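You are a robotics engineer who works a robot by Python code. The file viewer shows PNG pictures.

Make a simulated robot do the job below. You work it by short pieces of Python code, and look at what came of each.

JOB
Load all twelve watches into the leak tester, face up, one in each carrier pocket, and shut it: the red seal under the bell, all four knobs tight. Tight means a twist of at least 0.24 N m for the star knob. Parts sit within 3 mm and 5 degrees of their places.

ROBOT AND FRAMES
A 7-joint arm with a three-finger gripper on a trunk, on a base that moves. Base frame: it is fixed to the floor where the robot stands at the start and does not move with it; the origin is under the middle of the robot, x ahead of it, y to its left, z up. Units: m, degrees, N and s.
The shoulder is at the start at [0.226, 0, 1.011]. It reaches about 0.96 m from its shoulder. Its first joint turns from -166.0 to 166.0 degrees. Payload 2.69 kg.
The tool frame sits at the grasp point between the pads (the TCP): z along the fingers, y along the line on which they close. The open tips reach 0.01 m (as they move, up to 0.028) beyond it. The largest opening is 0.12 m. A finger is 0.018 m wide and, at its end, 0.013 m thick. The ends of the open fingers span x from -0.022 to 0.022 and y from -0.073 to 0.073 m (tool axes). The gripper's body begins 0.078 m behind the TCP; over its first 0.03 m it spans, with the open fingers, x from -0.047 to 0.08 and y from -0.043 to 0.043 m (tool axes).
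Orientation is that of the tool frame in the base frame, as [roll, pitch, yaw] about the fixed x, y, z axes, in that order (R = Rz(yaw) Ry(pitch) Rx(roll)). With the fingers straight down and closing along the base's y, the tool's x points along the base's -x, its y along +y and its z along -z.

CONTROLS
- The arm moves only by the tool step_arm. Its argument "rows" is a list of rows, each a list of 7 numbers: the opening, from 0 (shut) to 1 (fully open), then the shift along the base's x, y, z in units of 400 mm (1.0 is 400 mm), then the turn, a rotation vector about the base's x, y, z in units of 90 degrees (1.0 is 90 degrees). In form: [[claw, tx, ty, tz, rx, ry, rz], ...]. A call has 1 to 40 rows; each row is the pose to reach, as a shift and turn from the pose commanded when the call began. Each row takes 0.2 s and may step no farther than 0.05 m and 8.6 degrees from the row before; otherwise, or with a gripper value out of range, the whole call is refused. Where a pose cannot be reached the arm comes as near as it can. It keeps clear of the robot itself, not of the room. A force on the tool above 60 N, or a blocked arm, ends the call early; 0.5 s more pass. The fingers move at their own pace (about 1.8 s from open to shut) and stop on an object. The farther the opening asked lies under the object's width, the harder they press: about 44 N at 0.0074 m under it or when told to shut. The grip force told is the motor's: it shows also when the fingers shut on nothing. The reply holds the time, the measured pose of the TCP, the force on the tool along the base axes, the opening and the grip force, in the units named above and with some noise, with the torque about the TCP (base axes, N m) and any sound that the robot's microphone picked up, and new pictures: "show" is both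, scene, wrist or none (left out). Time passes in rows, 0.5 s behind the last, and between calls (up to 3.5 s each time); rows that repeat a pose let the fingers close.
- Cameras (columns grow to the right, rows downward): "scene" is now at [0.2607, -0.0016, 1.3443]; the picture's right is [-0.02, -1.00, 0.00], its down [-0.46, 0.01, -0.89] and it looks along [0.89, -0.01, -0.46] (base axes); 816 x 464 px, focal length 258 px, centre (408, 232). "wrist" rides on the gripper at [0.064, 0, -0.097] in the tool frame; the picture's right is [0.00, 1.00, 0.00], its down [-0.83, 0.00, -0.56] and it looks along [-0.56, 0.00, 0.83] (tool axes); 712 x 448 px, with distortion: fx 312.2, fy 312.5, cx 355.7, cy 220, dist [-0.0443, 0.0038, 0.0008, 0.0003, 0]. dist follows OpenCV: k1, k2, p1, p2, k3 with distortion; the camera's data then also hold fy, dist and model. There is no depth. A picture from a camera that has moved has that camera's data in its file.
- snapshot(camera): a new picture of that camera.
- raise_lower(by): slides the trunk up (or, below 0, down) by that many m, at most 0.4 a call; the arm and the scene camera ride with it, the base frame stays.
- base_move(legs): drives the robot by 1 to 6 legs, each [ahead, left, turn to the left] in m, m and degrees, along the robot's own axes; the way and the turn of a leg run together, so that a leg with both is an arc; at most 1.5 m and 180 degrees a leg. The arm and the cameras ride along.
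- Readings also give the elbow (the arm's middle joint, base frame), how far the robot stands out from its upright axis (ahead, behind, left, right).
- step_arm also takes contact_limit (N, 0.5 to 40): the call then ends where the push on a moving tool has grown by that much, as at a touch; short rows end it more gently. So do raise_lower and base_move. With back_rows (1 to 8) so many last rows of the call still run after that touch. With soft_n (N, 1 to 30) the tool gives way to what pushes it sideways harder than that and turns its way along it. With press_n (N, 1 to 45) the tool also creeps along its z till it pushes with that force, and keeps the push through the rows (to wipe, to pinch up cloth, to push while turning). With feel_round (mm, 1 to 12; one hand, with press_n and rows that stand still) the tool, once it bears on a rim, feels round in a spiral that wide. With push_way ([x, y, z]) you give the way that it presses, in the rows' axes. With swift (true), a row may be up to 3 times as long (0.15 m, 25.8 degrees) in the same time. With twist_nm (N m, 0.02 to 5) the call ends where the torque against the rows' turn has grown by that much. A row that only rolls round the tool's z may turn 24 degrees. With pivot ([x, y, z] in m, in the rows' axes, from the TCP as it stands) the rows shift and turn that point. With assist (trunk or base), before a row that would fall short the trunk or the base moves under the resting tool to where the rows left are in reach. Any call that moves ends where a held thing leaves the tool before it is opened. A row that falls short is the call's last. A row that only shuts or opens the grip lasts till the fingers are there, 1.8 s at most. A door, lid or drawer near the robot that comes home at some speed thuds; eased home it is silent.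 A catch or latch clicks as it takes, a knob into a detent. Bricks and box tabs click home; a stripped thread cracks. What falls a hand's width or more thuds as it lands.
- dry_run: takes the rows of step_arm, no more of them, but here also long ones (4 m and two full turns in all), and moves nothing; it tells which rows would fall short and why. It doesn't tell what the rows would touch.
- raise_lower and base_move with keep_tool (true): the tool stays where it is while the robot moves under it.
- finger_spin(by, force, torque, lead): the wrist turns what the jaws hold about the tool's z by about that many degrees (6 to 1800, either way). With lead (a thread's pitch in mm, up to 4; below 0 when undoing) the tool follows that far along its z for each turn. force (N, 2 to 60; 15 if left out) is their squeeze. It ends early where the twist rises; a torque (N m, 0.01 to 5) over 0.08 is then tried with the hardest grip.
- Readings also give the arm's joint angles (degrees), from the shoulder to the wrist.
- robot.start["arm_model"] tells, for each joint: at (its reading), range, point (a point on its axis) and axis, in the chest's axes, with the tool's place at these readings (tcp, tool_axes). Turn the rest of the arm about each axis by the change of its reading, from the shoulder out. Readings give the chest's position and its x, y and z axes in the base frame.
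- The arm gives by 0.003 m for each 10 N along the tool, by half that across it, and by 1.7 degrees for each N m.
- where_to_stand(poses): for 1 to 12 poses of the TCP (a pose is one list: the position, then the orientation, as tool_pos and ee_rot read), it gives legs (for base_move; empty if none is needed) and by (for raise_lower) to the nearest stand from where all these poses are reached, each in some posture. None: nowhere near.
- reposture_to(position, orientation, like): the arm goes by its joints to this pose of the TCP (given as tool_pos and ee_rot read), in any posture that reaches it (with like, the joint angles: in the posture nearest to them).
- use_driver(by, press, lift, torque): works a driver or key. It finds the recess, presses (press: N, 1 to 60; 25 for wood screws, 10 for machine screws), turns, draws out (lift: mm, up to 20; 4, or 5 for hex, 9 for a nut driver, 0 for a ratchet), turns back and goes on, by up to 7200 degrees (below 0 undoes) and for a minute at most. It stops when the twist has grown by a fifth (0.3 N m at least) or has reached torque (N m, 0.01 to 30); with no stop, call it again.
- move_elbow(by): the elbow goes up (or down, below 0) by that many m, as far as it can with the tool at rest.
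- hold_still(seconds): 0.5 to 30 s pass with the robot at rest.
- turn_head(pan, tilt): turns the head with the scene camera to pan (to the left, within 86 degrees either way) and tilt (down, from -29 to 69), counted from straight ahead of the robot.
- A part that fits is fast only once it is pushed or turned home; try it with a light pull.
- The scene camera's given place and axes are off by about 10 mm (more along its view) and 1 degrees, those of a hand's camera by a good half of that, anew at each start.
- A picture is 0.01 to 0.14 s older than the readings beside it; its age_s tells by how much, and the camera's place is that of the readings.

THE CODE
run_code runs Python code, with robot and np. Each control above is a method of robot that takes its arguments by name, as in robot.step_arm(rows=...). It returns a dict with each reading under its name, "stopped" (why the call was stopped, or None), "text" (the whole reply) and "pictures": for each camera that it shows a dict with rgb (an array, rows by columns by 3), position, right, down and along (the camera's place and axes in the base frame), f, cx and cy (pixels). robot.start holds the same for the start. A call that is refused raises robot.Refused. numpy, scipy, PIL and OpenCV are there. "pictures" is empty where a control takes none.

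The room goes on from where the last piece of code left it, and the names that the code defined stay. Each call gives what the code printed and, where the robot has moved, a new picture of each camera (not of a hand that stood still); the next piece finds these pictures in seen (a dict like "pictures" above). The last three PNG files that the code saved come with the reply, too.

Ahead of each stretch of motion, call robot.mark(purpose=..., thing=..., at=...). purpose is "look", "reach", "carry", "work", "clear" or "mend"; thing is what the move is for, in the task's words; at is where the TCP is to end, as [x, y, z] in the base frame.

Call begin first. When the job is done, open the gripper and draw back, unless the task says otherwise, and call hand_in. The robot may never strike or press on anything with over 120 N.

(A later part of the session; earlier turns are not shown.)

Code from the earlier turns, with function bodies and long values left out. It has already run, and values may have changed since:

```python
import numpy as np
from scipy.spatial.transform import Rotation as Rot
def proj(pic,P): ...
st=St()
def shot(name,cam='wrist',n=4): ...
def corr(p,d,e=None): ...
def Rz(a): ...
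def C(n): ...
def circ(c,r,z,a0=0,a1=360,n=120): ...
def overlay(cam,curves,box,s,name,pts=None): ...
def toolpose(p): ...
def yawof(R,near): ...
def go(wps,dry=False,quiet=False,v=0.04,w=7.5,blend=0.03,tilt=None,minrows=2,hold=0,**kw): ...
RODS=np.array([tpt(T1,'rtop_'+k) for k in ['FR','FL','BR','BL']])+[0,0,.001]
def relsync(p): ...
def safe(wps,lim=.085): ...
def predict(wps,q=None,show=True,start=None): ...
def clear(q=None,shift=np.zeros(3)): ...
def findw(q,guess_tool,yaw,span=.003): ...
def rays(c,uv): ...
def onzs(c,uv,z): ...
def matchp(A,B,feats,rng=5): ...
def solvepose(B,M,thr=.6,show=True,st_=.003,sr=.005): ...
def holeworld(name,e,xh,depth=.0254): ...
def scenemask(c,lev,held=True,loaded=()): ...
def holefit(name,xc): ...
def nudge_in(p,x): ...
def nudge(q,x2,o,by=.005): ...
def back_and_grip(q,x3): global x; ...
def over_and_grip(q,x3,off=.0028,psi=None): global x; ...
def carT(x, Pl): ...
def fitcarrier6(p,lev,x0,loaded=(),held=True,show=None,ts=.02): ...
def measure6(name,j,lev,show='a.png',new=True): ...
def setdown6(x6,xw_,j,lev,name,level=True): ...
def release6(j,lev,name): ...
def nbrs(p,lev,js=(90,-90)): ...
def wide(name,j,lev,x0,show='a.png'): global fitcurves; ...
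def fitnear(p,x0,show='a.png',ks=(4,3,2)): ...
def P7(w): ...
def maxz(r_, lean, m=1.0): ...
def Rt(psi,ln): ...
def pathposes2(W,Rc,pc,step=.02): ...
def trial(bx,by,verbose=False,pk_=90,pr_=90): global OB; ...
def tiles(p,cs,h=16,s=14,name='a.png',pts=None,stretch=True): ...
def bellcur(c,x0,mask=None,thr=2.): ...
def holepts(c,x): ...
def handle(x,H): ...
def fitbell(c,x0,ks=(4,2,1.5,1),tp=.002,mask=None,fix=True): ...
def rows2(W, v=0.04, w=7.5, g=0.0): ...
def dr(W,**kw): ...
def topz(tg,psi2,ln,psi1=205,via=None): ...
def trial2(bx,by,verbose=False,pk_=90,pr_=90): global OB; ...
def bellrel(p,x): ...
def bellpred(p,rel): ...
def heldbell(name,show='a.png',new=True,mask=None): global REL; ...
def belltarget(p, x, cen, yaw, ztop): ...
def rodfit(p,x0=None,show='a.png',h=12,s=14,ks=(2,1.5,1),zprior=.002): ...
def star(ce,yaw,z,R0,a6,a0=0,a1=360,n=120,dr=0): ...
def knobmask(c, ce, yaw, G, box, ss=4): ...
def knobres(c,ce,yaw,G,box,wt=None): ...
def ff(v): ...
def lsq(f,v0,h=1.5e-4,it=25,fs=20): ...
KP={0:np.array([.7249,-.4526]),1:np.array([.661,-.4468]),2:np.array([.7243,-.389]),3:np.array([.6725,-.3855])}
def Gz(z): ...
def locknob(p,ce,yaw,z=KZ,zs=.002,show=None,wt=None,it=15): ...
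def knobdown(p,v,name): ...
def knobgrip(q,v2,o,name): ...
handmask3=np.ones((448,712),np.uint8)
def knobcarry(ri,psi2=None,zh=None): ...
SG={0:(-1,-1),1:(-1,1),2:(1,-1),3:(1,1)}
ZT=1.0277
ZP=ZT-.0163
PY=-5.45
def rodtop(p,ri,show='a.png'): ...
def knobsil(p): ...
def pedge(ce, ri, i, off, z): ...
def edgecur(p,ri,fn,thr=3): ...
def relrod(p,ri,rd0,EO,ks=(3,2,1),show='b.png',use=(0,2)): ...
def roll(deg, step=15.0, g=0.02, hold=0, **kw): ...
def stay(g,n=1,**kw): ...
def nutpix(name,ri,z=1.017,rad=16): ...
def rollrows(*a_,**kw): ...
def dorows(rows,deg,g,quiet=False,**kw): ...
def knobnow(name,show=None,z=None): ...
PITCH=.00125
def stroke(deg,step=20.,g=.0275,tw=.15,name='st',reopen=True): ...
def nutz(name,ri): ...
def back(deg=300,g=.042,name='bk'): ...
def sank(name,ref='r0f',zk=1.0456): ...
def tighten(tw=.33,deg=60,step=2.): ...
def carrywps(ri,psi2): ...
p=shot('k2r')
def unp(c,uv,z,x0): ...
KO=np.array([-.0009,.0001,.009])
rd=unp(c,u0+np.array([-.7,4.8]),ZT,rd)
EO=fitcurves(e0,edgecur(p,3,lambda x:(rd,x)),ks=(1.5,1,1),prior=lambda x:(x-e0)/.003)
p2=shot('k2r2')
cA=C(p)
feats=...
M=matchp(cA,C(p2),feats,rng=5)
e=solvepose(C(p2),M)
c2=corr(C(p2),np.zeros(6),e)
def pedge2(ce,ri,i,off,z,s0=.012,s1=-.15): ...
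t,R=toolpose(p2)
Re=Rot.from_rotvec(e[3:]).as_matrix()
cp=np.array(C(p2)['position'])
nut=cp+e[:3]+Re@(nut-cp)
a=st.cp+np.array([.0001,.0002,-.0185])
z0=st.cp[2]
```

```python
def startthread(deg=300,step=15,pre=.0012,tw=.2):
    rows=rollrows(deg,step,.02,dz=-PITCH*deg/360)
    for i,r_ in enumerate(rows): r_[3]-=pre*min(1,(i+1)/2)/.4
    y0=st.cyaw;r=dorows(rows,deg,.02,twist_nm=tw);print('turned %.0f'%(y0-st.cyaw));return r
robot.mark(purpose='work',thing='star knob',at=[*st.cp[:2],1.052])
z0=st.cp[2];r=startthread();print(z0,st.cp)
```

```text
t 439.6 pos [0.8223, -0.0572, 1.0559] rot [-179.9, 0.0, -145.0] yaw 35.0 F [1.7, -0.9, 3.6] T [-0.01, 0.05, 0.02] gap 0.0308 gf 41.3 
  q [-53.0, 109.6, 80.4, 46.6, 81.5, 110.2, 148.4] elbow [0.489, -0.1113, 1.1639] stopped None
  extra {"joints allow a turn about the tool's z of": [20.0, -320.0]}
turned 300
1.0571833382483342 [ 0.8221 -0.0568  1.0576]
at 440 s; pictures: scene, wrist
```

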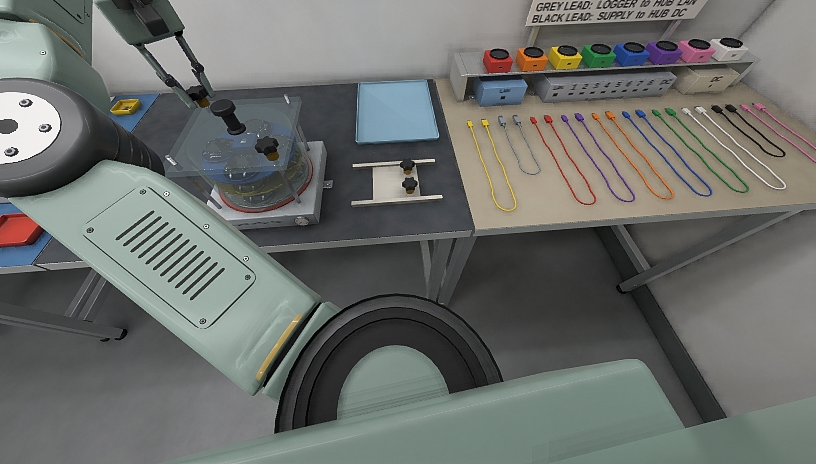

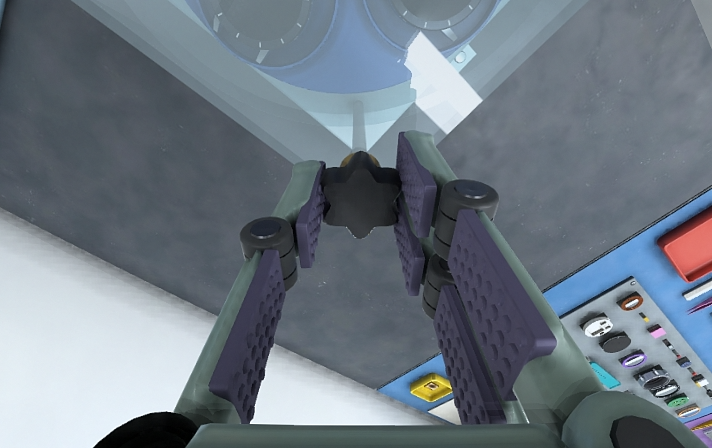

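```python
print([ (j['range']) for j in robot.start['arm_model']['joints']] if isinstance(robot.start['arm_model'],dict) and 'joints' in robot.start['arm_model'] else robot.start['arm_model'])
o=back(300);r=stroke(300,step=20);print(clear())
```

```text
{'at': [-91.1, 103.28, 56.79, 126.43, 58.38, 107.0, 135.84], 'range': [[-164.0, 164.0], [-66.0, 124.0], [-147.0, 147.0], [2.0, 147.0], [-164.0, 164.0], [-115.0, 115.0], [-172.0, 172.0]], 'point': [[0.1, 0.0, 0.1], [0.1, 0.0, 0.0], [0.098, 0.1051, 0.0248], [0.1229, 0.3464, 0.1015], [0.219, 0.295, 0.1529], [0.3869, 0.132, 0.2245], [0.3869, 0.132, 0.1545]], 'axis': [[0.0, 0.0, -1.0], [0.9998, 0.0192, 0.0], [-0.0186, 0.9731, 0.2297], [0.5439, 0.2027, -0.8143], [0.6861, -0.6661, 0.2925], [0.6966, 0.7175, 0.0], [0.0001, 0.0, -1.0]], 'slides': [False, False, False, False, False, False, False], 'tcp': [0.3869, 0.1319, -0.0109], 'tool_axes': [[-1.0, -0.0001, -0.0001], [-0.0001, 1.0, 0.0], [0.0001, 0.0, -1.0]]}
knob [  0.8227  -0.0566 -25.1666   1.0473] in tool [-0.6 -0.4  6.9] yaw off -0.6
[-53.6, 116.0, 95.2, 47.2, 67.3, 103.6, -150.3] [0.0, -0.6, -0.1]
grip 0.0314 15.9 [-2.1, -2.1, -0.1]
t 448.1 pos [0.8216, -0.057, 1.0542] rot [-179.7, 0.2, -145.0] yaw 35.0 F [0.7, -2.2, 2.0] T [-0.23, 0.09, 0.02] gap 0.0308 gf 16.1 
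  q [-53.4, 109.5, 80.4, 47.4, 81.3, 109.7, 147.9] elbow [0.4871, -0.1066, 1.1621] stopped None
  extra {"joints allow a turn about the tool's z of": [20.0, -320.0]}
turned 300
[0.228 0.171]
at 448 s; pictures: scene, wrist
```

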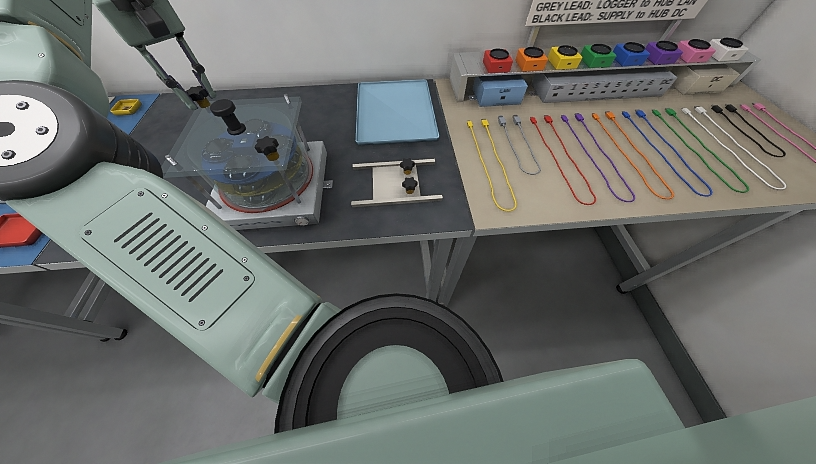

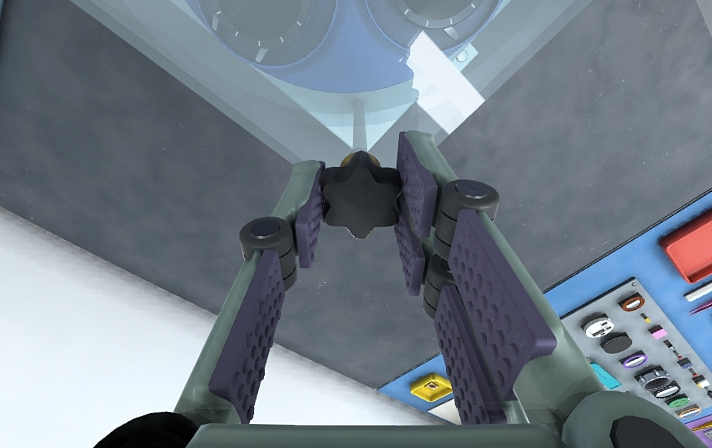

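```python
o=back(300);r=stroke(300,step=20)
if r['stopped'] is None:
    o=back(300);r=stroke(300,step=13,tw=.13)
```

```text
knob [  0.8237  -0.0558 -24.8272   1.048 ] in tool [-0.8 -0.3  7. ] yaw off -0.2
[-53.6, 116.2, 95.7, 47.3, 66.9, 103.4, -150.3] [-0.2, -0.2, 0.2]
grip 0.031 14.1 [-0.5, 0.1, -0.6]
t 455.9 pos [0.8226, -0.0578, 1.0523] rot [-179.7, 0.3, -144.9] yaw 35.1 F [-1.8, -3.9, 0.2] T [-0.23, 0.01, 0.03] gap 0.0311 gf 13.4 
  q [-53.7, 109.4, 80.5, 48.0, 81.2, 109.4, 147.7] elbow [0.4871, -0.1084, 1.1636] stopped None
  extra {"joints allow a turn about the tool's z of": [20.0, -320.0]}
turned 300
knob [  0.8228  -0.0564 -25.0167   1.0459] in tool [-0.1  0.1  7.2] yaw off -0.2
[-53.5, 116.3, 96.1, 47.6, 66.8, 103.1, -150.2] [-0.1, 0.3, 0.0]
grip 0.031 13.9 [0.5, 0.1, 0.0]
t 466.1 pos [0.8229, -0.0574, 1.0522] rot [-180.0, 0.5, -144.8] yaw 35.2 F [0.9, -0.9, 3.6] T [-0.06, -0.01, 0.04] gap 0.0307 gf 13.3 
  q [-53.8, 109.5, 80.7, 48.2, 81.2, 109.2, 147.5] elbow [0.4839, -0.1121, 1.1589] stopped None
  extra {"joints allow a turn about the tool's z of": [20.0, -320.0]}
turned 300
at 466 s; pictures: scene, wrist
```

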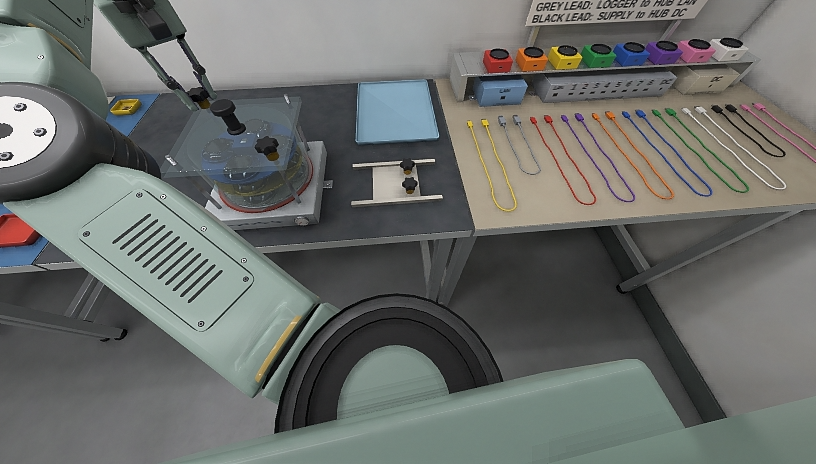

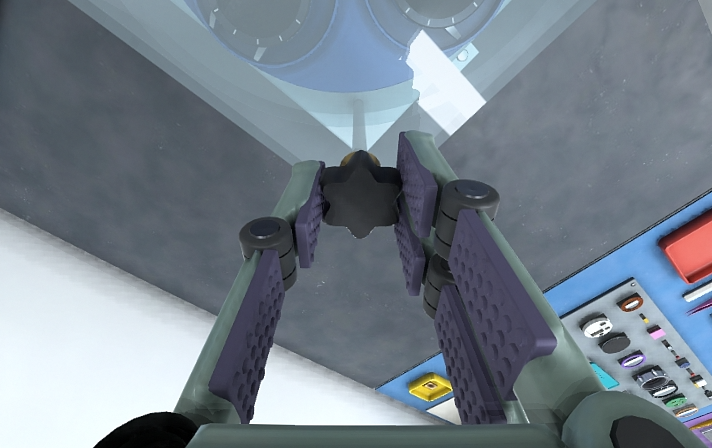

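```python
o=back(300);r=stroke(300,step=9,tw=.12)
```

```text
knob [  0.8216  -0.0567 -24.5233   1.046 ] in tool [-0.5 -0.7  7.5] yaw off -0.0
[-53.6, 116.4, 96.5, 47.5, 66.3, 102.8, -150.3] [0.1, -0.4, 0.3]
grip 0.0313 11.8 [-2.8, -1.2, -0.3]
t 478.3 pos [0.823, -0.0571, 1.0521] rot [-179.5, -0.4, -50.8] yaw 129.2 F [0.9, -0.8, 0.0] T [-0.01, 0.03, 0.07] gap 0.0313 gf 13.4 
  q [-54.0, 110.9, 84.0, 48.2, 77.7, 107.5, 53.8] elbow [0.4811, -0.1082, 1.1664] stopped stopped in row 26: the torque grew by the amount asked; the commanded pose is now the measured one
  extra {"joints allow a turn about the tool's z of": [110.0, -230.0], 'stopped in row 26': 'the torque grew by the amount asked; the commanded pose is now the measured one'}
turned 206
at 478 s; pictures: scene, wrist
```

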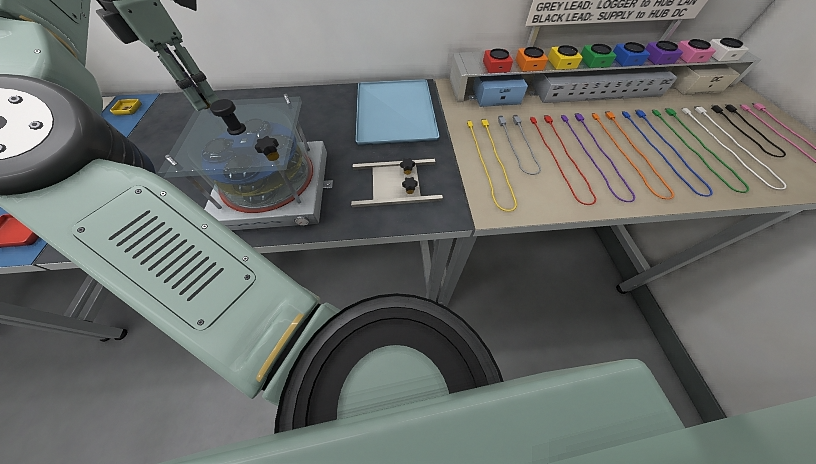

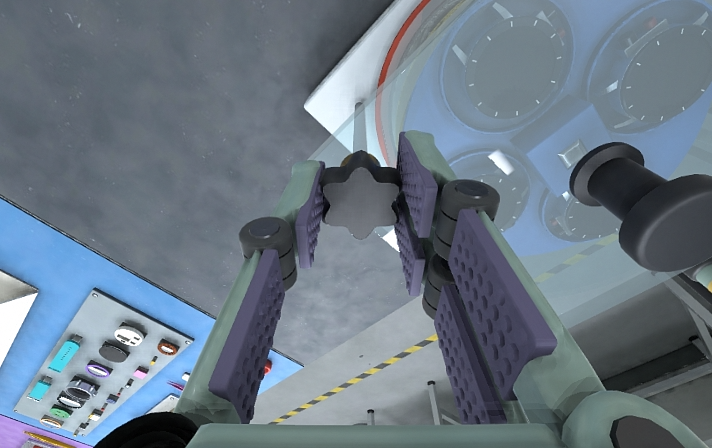

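```python
r=tighten(.33);print(r['text'])
```

```text
grip 0.0313 41.7 [-0.7, 0.2, 1.3] [0.01, -0.01, 0.03]
t 485.8 pos [0.8225, -0.0572, 1.0519] rot [-179.6, -0.1, -93.7] yaw 86.3 F [1.1, -0.3, -0.2] T [0.06, -0.05, -0.02] gap 0.0313 gf 41.8 
  q [-53.8, 110.2, 82.4, 47.9, 79.3, 108.5, 96.6] elbow [0.4863, -0.1097, 1.164] stopped stopped in row 22: the torque grew by the amount asked; the commanded pose is now the measured one
  extra {"joints allow a turn about the tool's z of": [70.0, -270.0], 'stopped in row 22': 'the torque grew by the amount asked; the commanded pose is now the measured one'}
turned 42.9
clock: 485.8
tool_pos: [0.8225, -0.0572, 1.0519]
ee_rot: [-179.6, -0.1, -93.7]
force: [1.1, -0.3, -0.2]
torque: [0.06, -0.05, -0.02]
finger_gap: 0.0313
grasp_force: 41.8
joint angles: [-53.8, 110.2, 82.4, 47.9, 79.3, 108.5, 96.6]
elbow: [0.4863, -0.1097, 1.164]
joints allow a turn about the tool's z of: [70.0, -270.0]
trunk travel left (down, up): [-0.613, 0.0]
robot x, y, heading: [0.0328, -0.3603, 0.6]
stands out: [0.834, 0.306, 0.349, 0.306]
chest position: [0.1594, -0.3607, 1.0347]
chest axes: [[1.0, 0.0046, -0.0001], [-0.0046, 1.0, 0.0], [0.0001, 0.0, 1.0]]
head pan, tilt: [-9.9, 58.0]
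stopped in row 22: the torque grew by the amount asked; the commanded pose is now the measured one
at 486 s; pictures: scene, wrist
```

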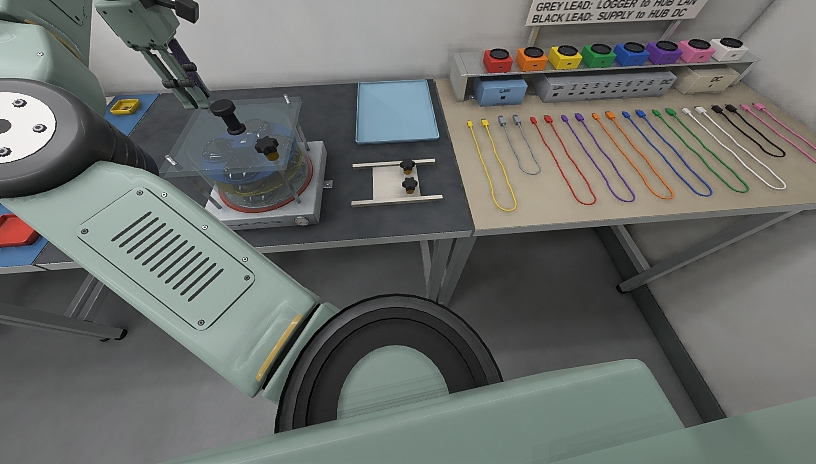

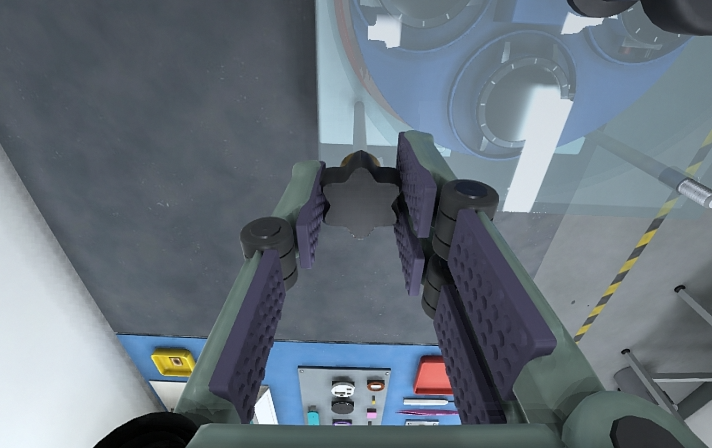

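```python
a=st.cp.copy();y0=st.cyaw
wps=[[a[0],a[1],a[2]+.04,y0,.042],[a[0]-.01,-.12,1.11,y0+20,.042],[.785,-.28,1.10,y0+65,.04],[.74,-.41,1.02,y0+105,.04],[*KP[0],.975,204.5,.04],[*KP[0],.935,204.5,.04]]
safe(wps,.08);go(wps,dry=True,blend=.02)
robot.mark(purpose='clear',thing='star knob',at=[a[0],a[1],a[2]+.04])
r=stay(.042);print(r['finger_gap'],r['force'])
robot.mark(purpose='reach',thing='star knob',at=[*KP[0],.894])
r=go(wps,blend=.02)
p=shot('k3h');v,o=locknob(p,KP[0],84.3,show='a.png')
```

```text
predicted clearance 0.121 end q [-44. 107.  82. 105.  72.  93. -88.]
20 rows; dry: every row is in reach
0.0417 [-0.1, 0.2, 0.1]
t 490.8 pos [0.7224, -0.4538, 0.9353] rot [179.8, -0.2, 24.9] yaw 204.9 F [-0.2, 1.2, -0.1] T [0.0, 0.01, 0.0] gap 0.0399 gf 0.1 
  q [-44.0, 108.2, 83.6, 105.9, 70.9, 90.7, -87.7] elbow [0.5275, -0.1492, 1.1519] stopped None
  extra {"joints allow a turn about the tool's z of": [260.0, -90.0]}
knob [ 0.7241 -0.4519 84.8257  0.8826] in tool [ 2.5  0.5 52. ] yaw off 0.0
at 491 s; pictures: scene, wrist, a.png
```

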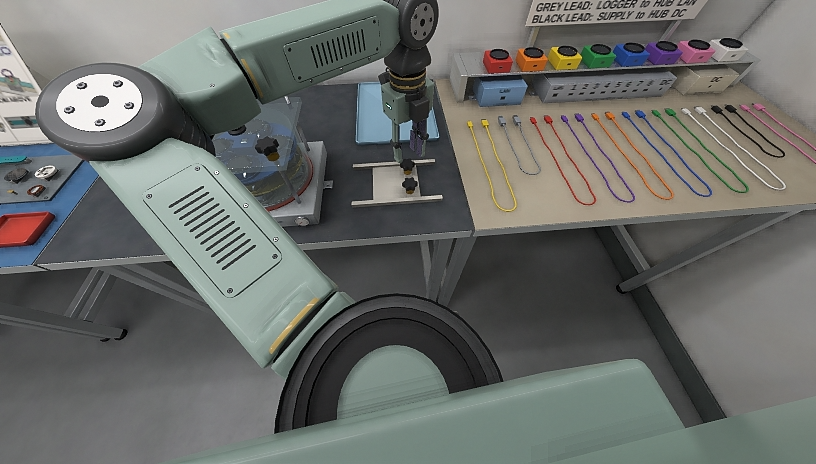

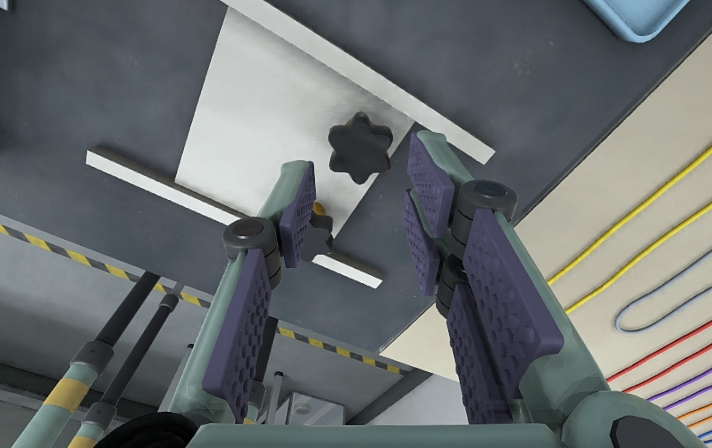

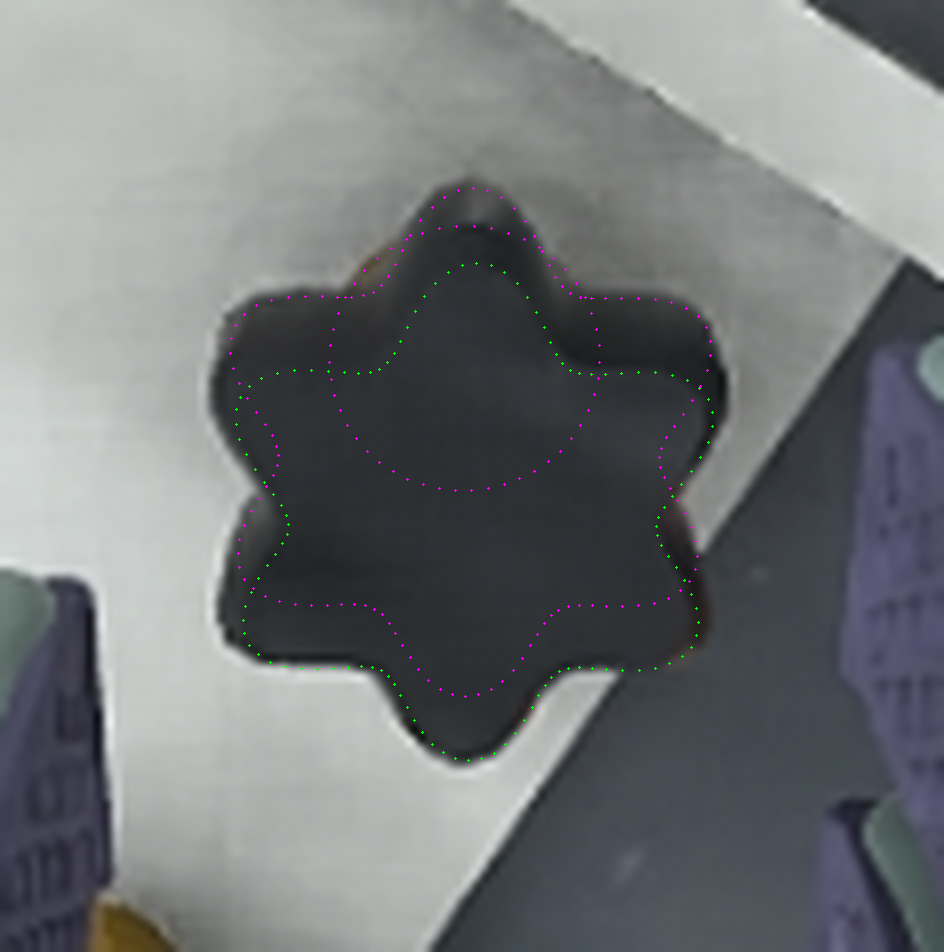

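```python
q,v2,o=knobdown(p,v,'k3d')
```

```text
knob [ 0.7274 -0.4513 85.2225  0.8893] in tool [2.3 0.1 6.3] yaw off 0.4
[-0.9, 0.9, 0.0] [0.17  0.103]
at 492 s; pictures: scene, wrist, a.png
```

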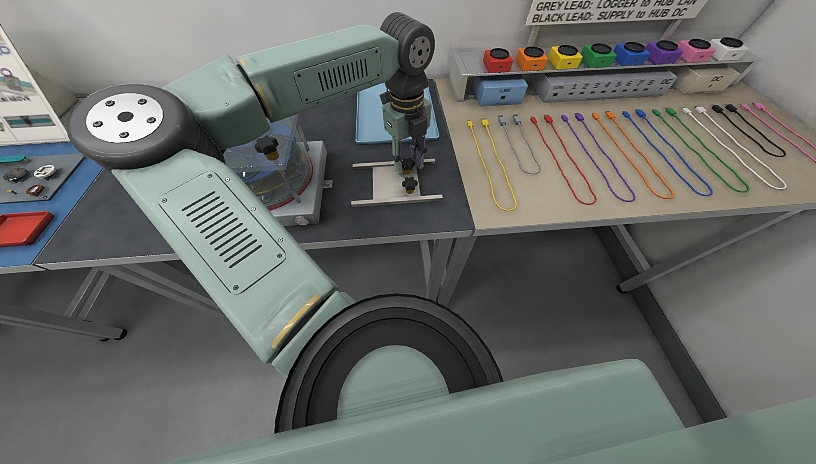

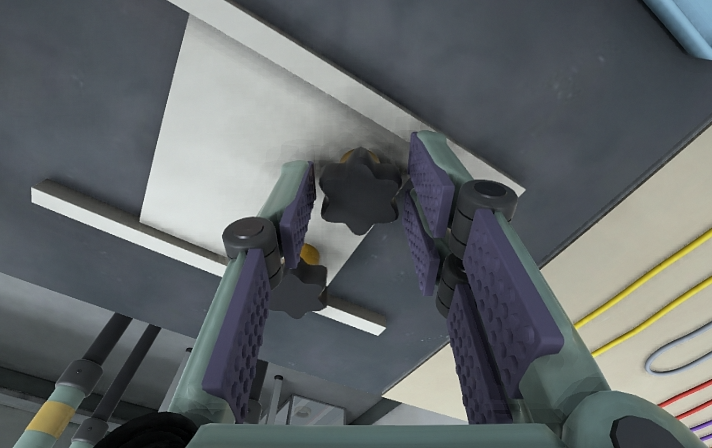

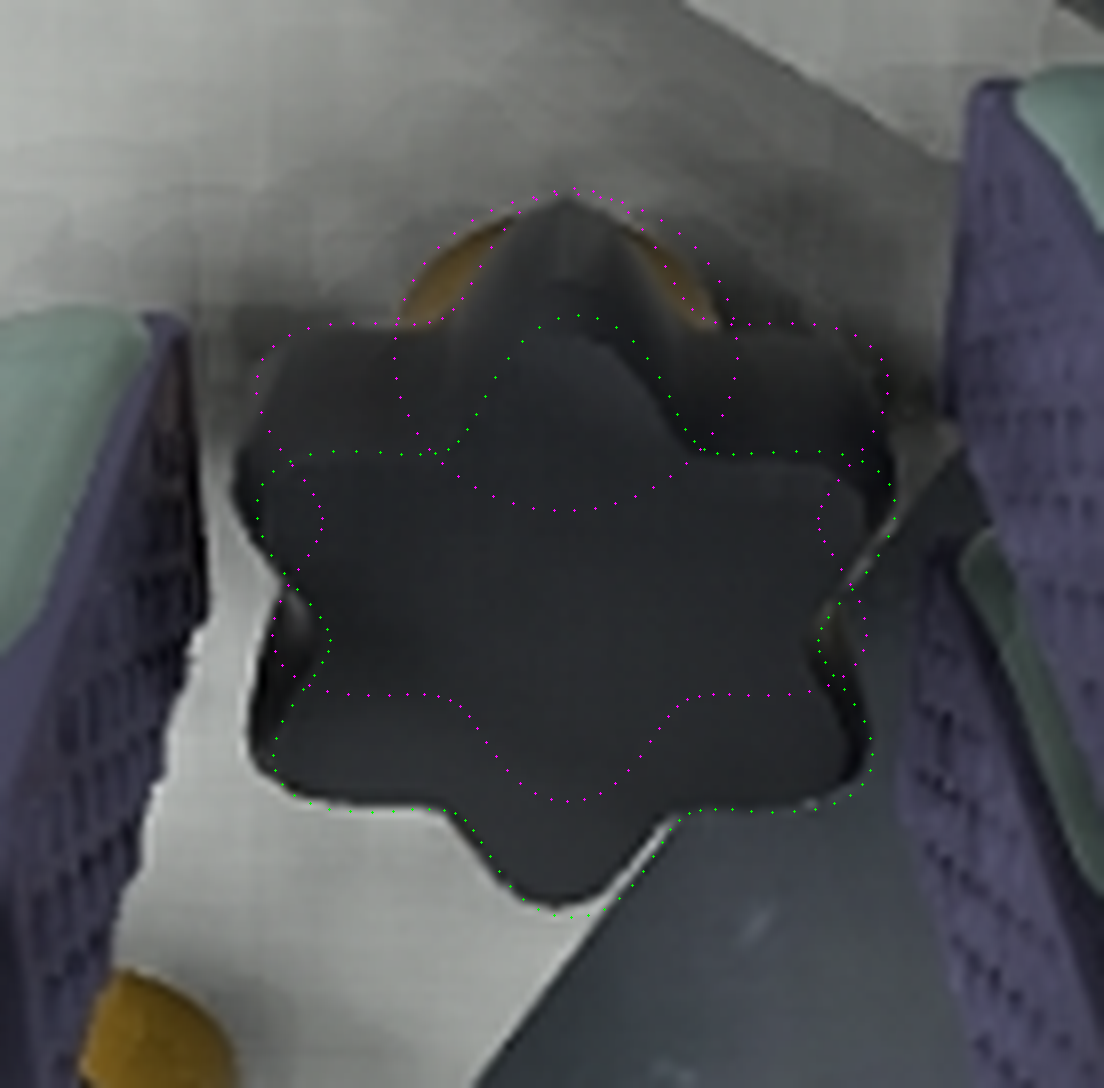

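```python
q,v3,o3=knobgrip(q,v2,np.array([0,-.0002,.009]),'k3g')
KO=np.array([0,0,.009]);NB=KO[2]+.0313
rd=RODS[1];a=st.cp.copy();y0=st.cyaw;zh=1.0277+NB+.030
def wf(psi2): return [[a[0],a[1],a[2]+.06,y0,.02],[.715,-.36,1.07,y0*.7+psi2*.3,.02],[.69,-.28,1.122,y0*.5+psi2*.5,.02],[*rd[:2],1.122,psi2,.02],[*rd[:2],zh,psi2,.02]]
wps=wf(325.);res=predict(wps,show=False);print(res[-1][0].round(0),np.min([c for _,c in res]));go(wps,dry=True,blend=.02)
```

```text
gap 0.0311 9.0 [0.1, -0.5, -0.6]
knob [ 0.7244 -0.4534 83.3062  0.8841] in tool [-0.5  0.3 10.1] yaw off -1.4
[ -85.  118.   75.   81.   64.  107. -149.] 0.11
20 rows; dry: every row is in reach
at 493 s; pictures: scene, wrist, a.png
```

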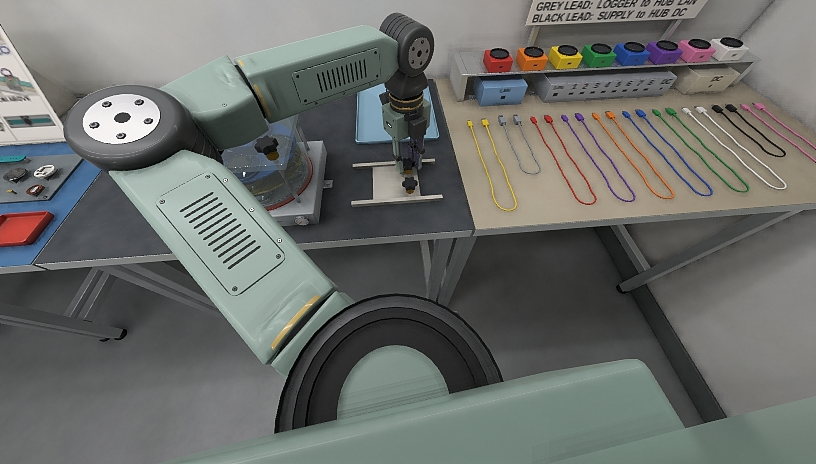

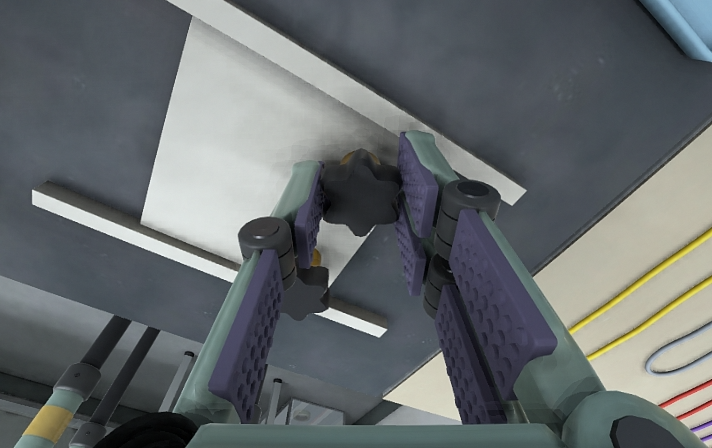

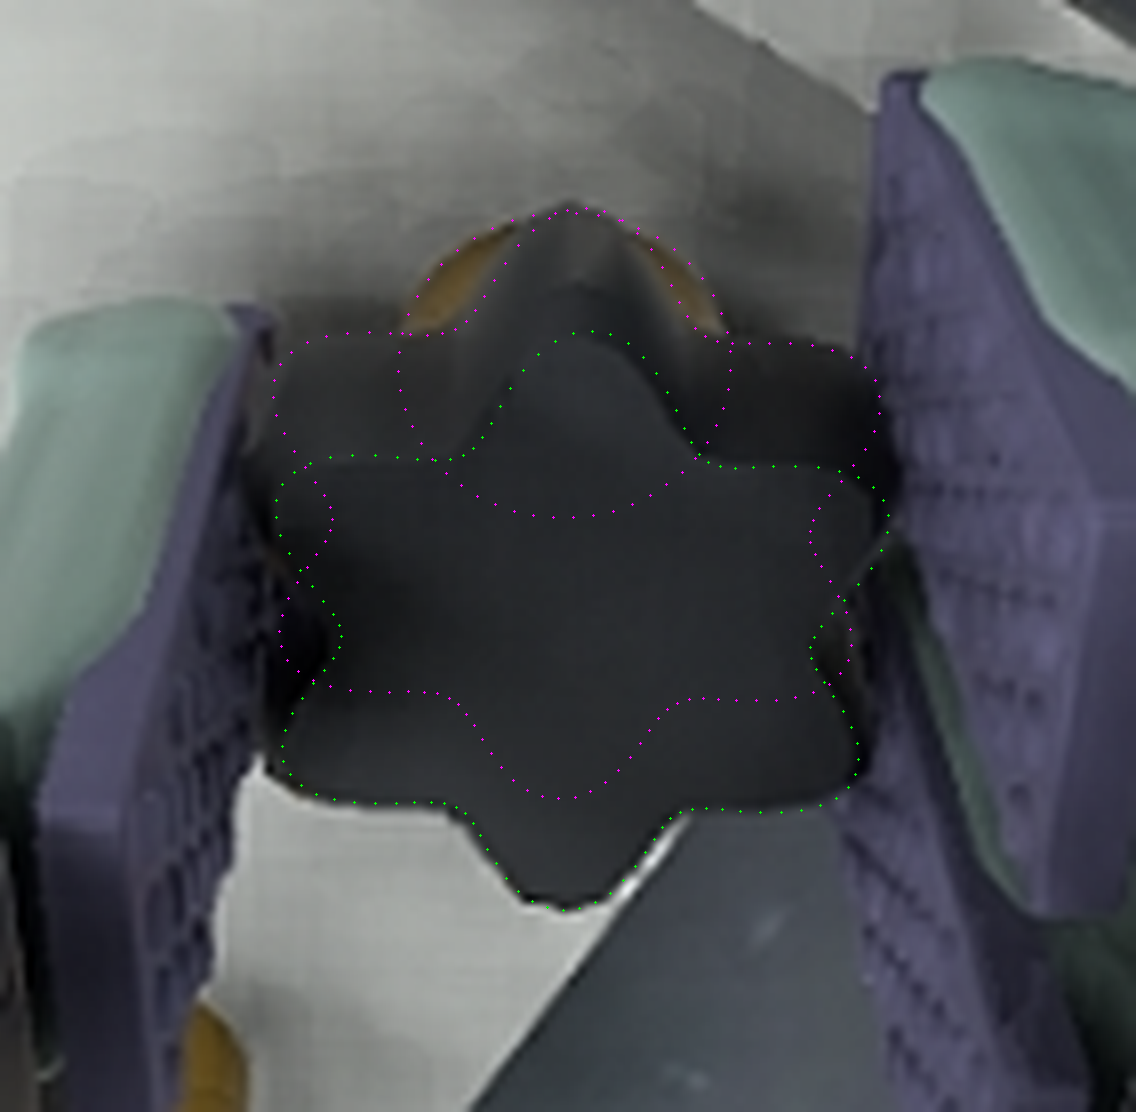

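```python
safe(wps,.08)
robot.mark(purpose='carry',thing='star knob',at=[*wps[-1][:2],1.0277+NB-.011])
r=go(wps,blend=.02)
p=shot('k3r');c=C(p);u0=proj(c,RODS[1])[0];print(u0)
overlay(c,[np.r_[circ(RODS[1],.003,ZT,n=30),circ(RODS[1],.004,ZP,n=30),circ(RODS[1],.004,.893,n=30)]],(310,80,410,190),10,'a.png')
t,R=toolpose(p);P0=t+R@KO;v4,o4=locknob(p,P0[:2],yawof(R,0),P0[2],show='b.png',wt=handmask3)
```

```text
predicted clearance 0.11 end q [ -85.  118.   75.   81.   64.  107. -149.]
t 497.3 pos [0.6613, -0.0391, 1.0974] rot [-179.8, -0.2, 145.4] yaw 325.4 F [-0.4, 0.1, -0.7] T [0.02, -0.03, 0.0] gap 0.0311 gf 44.1 
  q [-82.8, 112.3, 69.7, 81.0, 69.5, 112.3, -151.3] elbow [0.3305, -0.0386, 1.1853] stopped None
  extra {"joints allow a turn about the tool's z of": [320.0, -10.0]}
[355.5968 146.1816]
knob [  0.6613  -0.0397 -34.5451   1.0866] in tool [-0.4  0.   9.8] yaw off 0.1
at 497 s; pictures: scene, wrist, a.png, b.png
```

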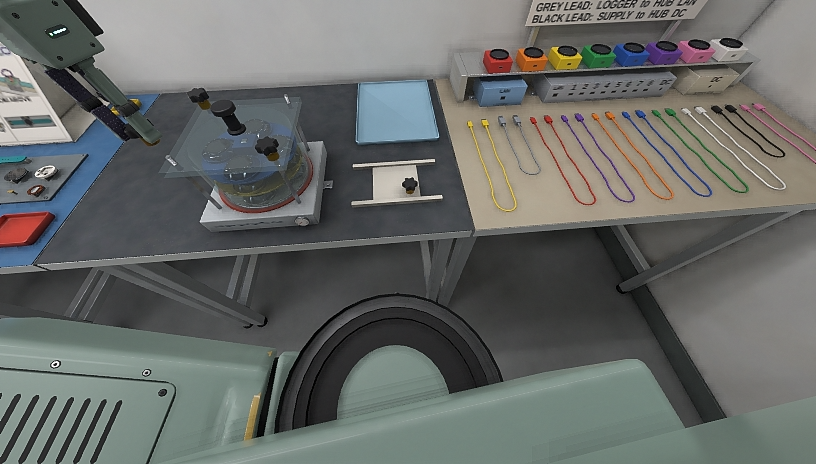

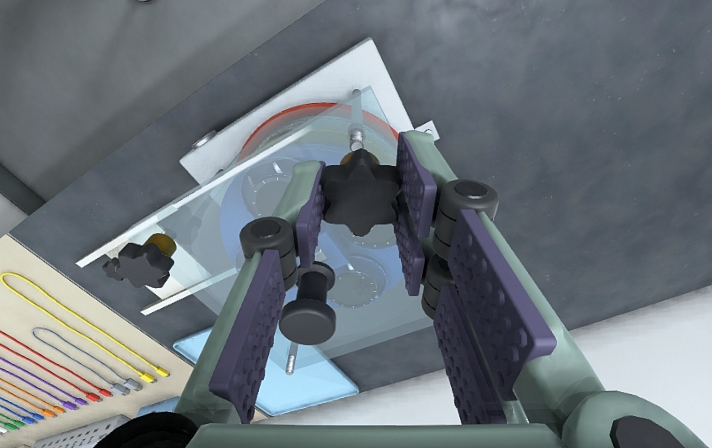

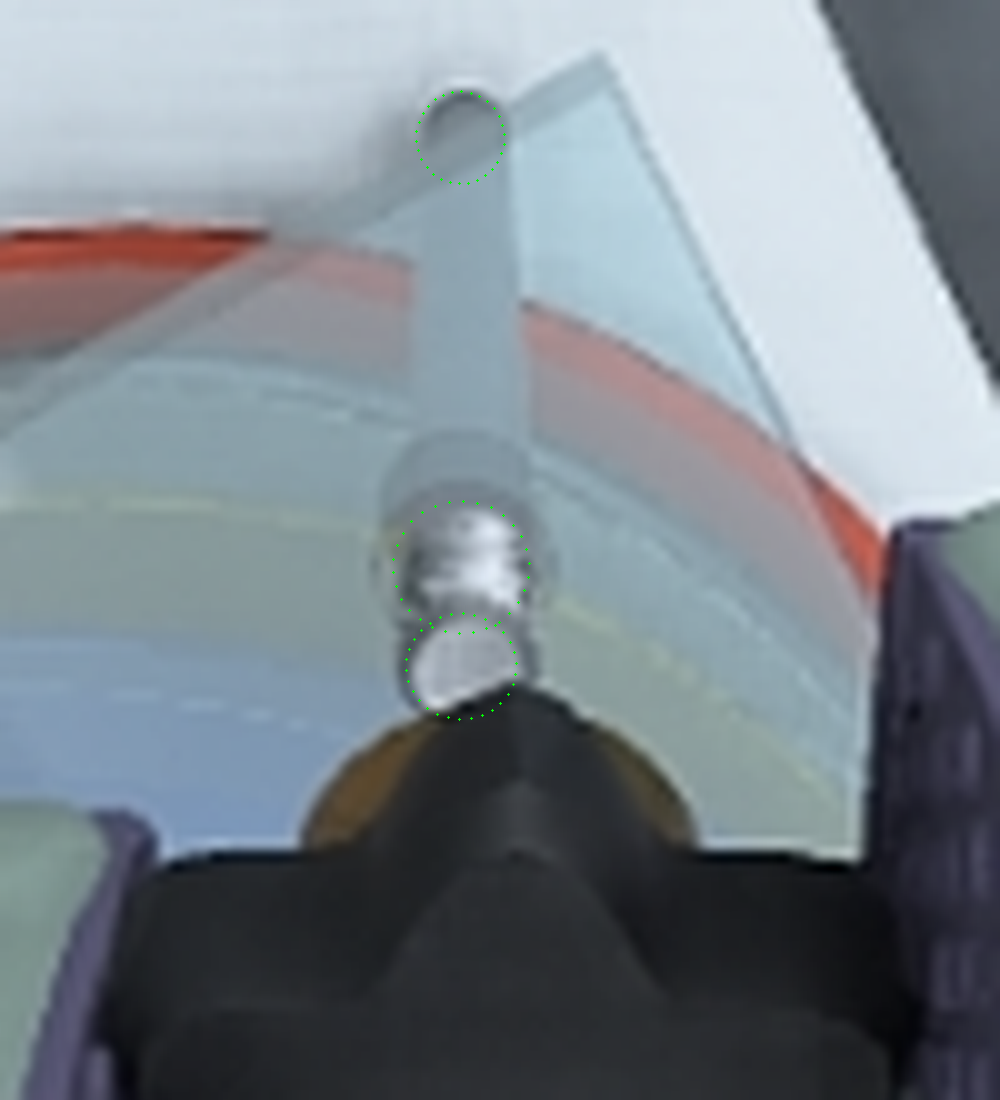

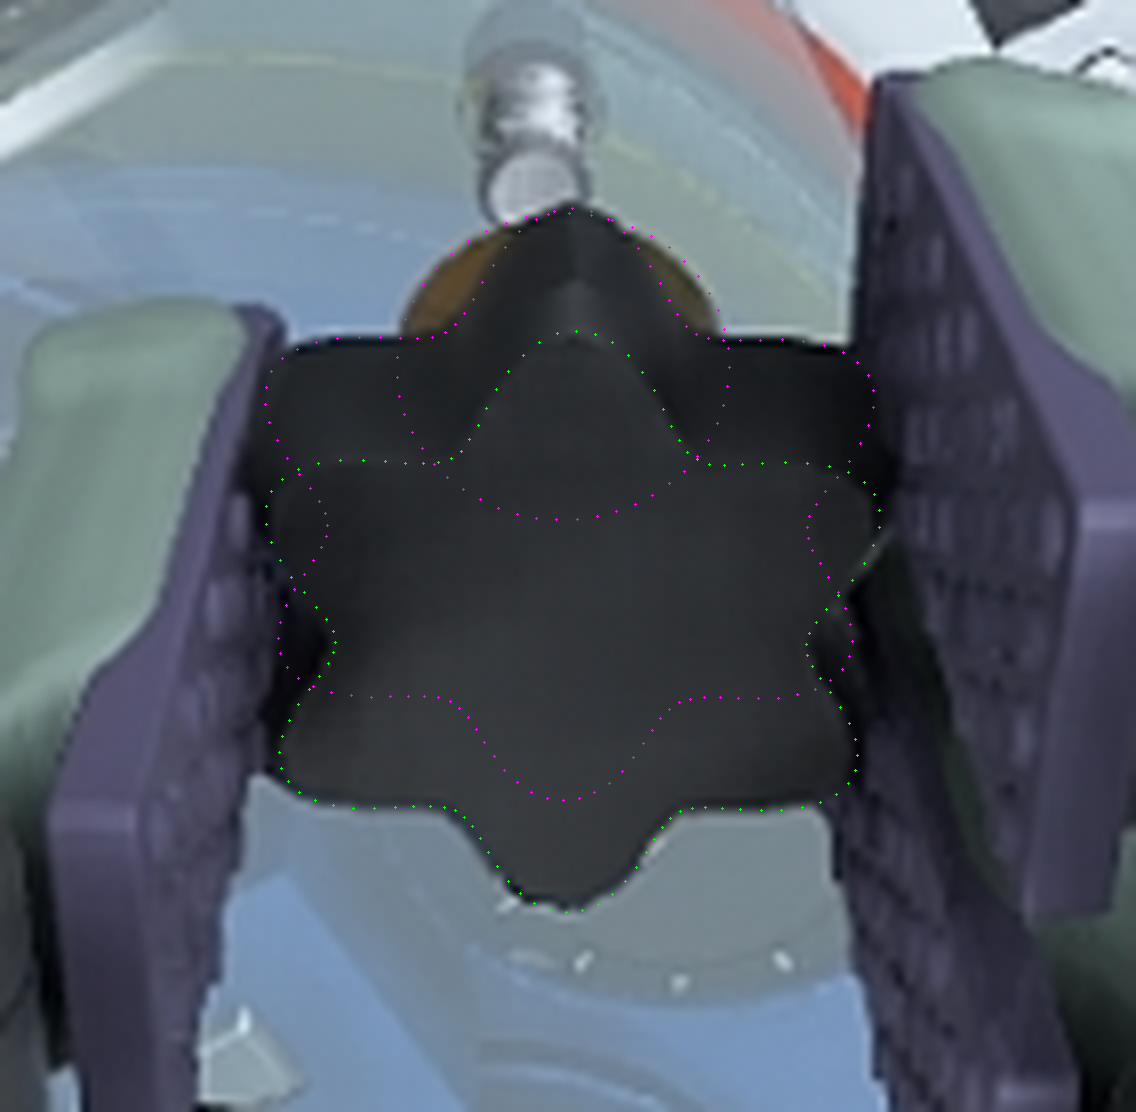

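```python
KO=np.array([-.0002,0,.0095]);NB=KO[2]+.0313
rd=unp(c,u0+np.array([.45,.2]),ZT,RODS[1][:2]);t,R=toolpose(p);d=np.r_[rd,ZT]-(t+R@(KO+[0,0,.0313]));print(rd,d*1000)
relsync(p);a=st.cp+d+np.array([0,0,.004])
r=go([[a[0],a[1],a[2]+.012,st.cyaw,.02],[*a,st.cyaw,.02]],v=.01,blend=.003)
p2=shot('k3r2')
def nutrel(p,p2,rd,feats,rng=5):
    M=matchp(C(p),C(p2),feats,rng=rng);e=solvepose(C(p2),M);c2=corr(C(p2),np.zeros(6),e)
    t,R=toolpose(p2);Re=Rot.from_rotvec(e[3:]).as_matrix();cp=np.array(C(p2)['position']);nut=t+R@(KO+[0,0,.0313]);nut=cp+e[:3]+Re@(nut-cp);d=np.r_[rd,ZT]-nut;print('to go',d*1000);return c2,d
feats=[(370,42,.893,10,8),(184,160,.893,8,8),(370,87,1.006,5,5),(139,264,1.038,36,26),(308,322,1.059,26,22),(291,365,1.022,7,12),(80,263,1.006,9,7),(356,135,1.014,8,5),(432,126,.85,8,8),(180,345,.86,10,10),(355,392,.86,9,9),(300,106,.896,20,6)]
c2,d=nutrel(p,p2,rd,feats)
overlay(c2,[np.r_[circ(rd,.004,ZP,n=20),circ(rd,.004,.893,n=20),pedge2(rd,1,0,.0205,ZP),pedge2(rd,1,1,.0205,ZP)]],(290,70,430,200),8,'a.png')
overlay(C(p),[np.r_[circ(rd,.004,ZP,n=20),circ(rd,.004,.893,n=20),pedge2(rd,1,0,.0205,ZP),pedge2(rd,1,1,.0205,ZP)]],(290,70,430,200),8,'b.png')
```

```text
[ 0.6597 -0.0407] [ -1.3452  -1.1613 -27.9432]
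t 498.6 pos [0.6604, -0.0423, 1.073] rot [-179.7, -0.1, 145.1] yaw 325.1 F [0.4, 0.2, 0.0] T [0.0, 0.04, -0.02] gap 0.0308 gf 43.7 
  q [-84.1, 110.4, 70.6, 84.6, 70.1, 110.3, -152.4] elbow [0.3259, -0.0319, 1.1742] stopped None
  extra {"joints allow a turn about the tool's z of": [320.0, -20.0]}
(370, 42) ncc 1.00 [-2.8   0.44] [0.17 0.03]
(184, 160) ncc 0.99 [-2.18 -0.27] [-0.04  0.09]
(370, 87) ncc 0.98 [-3.9   0.58] [-0.05 -0.07]
(139, 264) ncc 0.76 [-1.11 -4.83] [-1.    1.86]
(308, 322) ncc 0.92 [-3.81 -0.29] [ 0.11 -0.01]
(291, 365) ncc 0.90 [-2.77  0.05] [-0.05 -0.08]
(80, 263) ncc 1.00 [ 5.56 -9.59] [-2.79  6.27]
(432, 126) ncc 0.96 [-2.34  0.44] [-0.01 -0.  ]
(180, 345) ncc 0.99 [-1.97 -0.09] [ 0.01 -0.05]
(355, 392) ncc 0.98 [-1.87  0.08] [ 0.01 -0.02]
(300, 106) ncc 0.99 [-2.39  0.04] [0.03 0.14]
dpos mm [0.77 1.51 0.42] drot deg [ 0.06 -0.    0.16] sd [0.13 0.11 0.13]
to go [-0.05    0.8747 -4.9612]
at 499 s; pictures: scene, wrist, a.png, b.png
```

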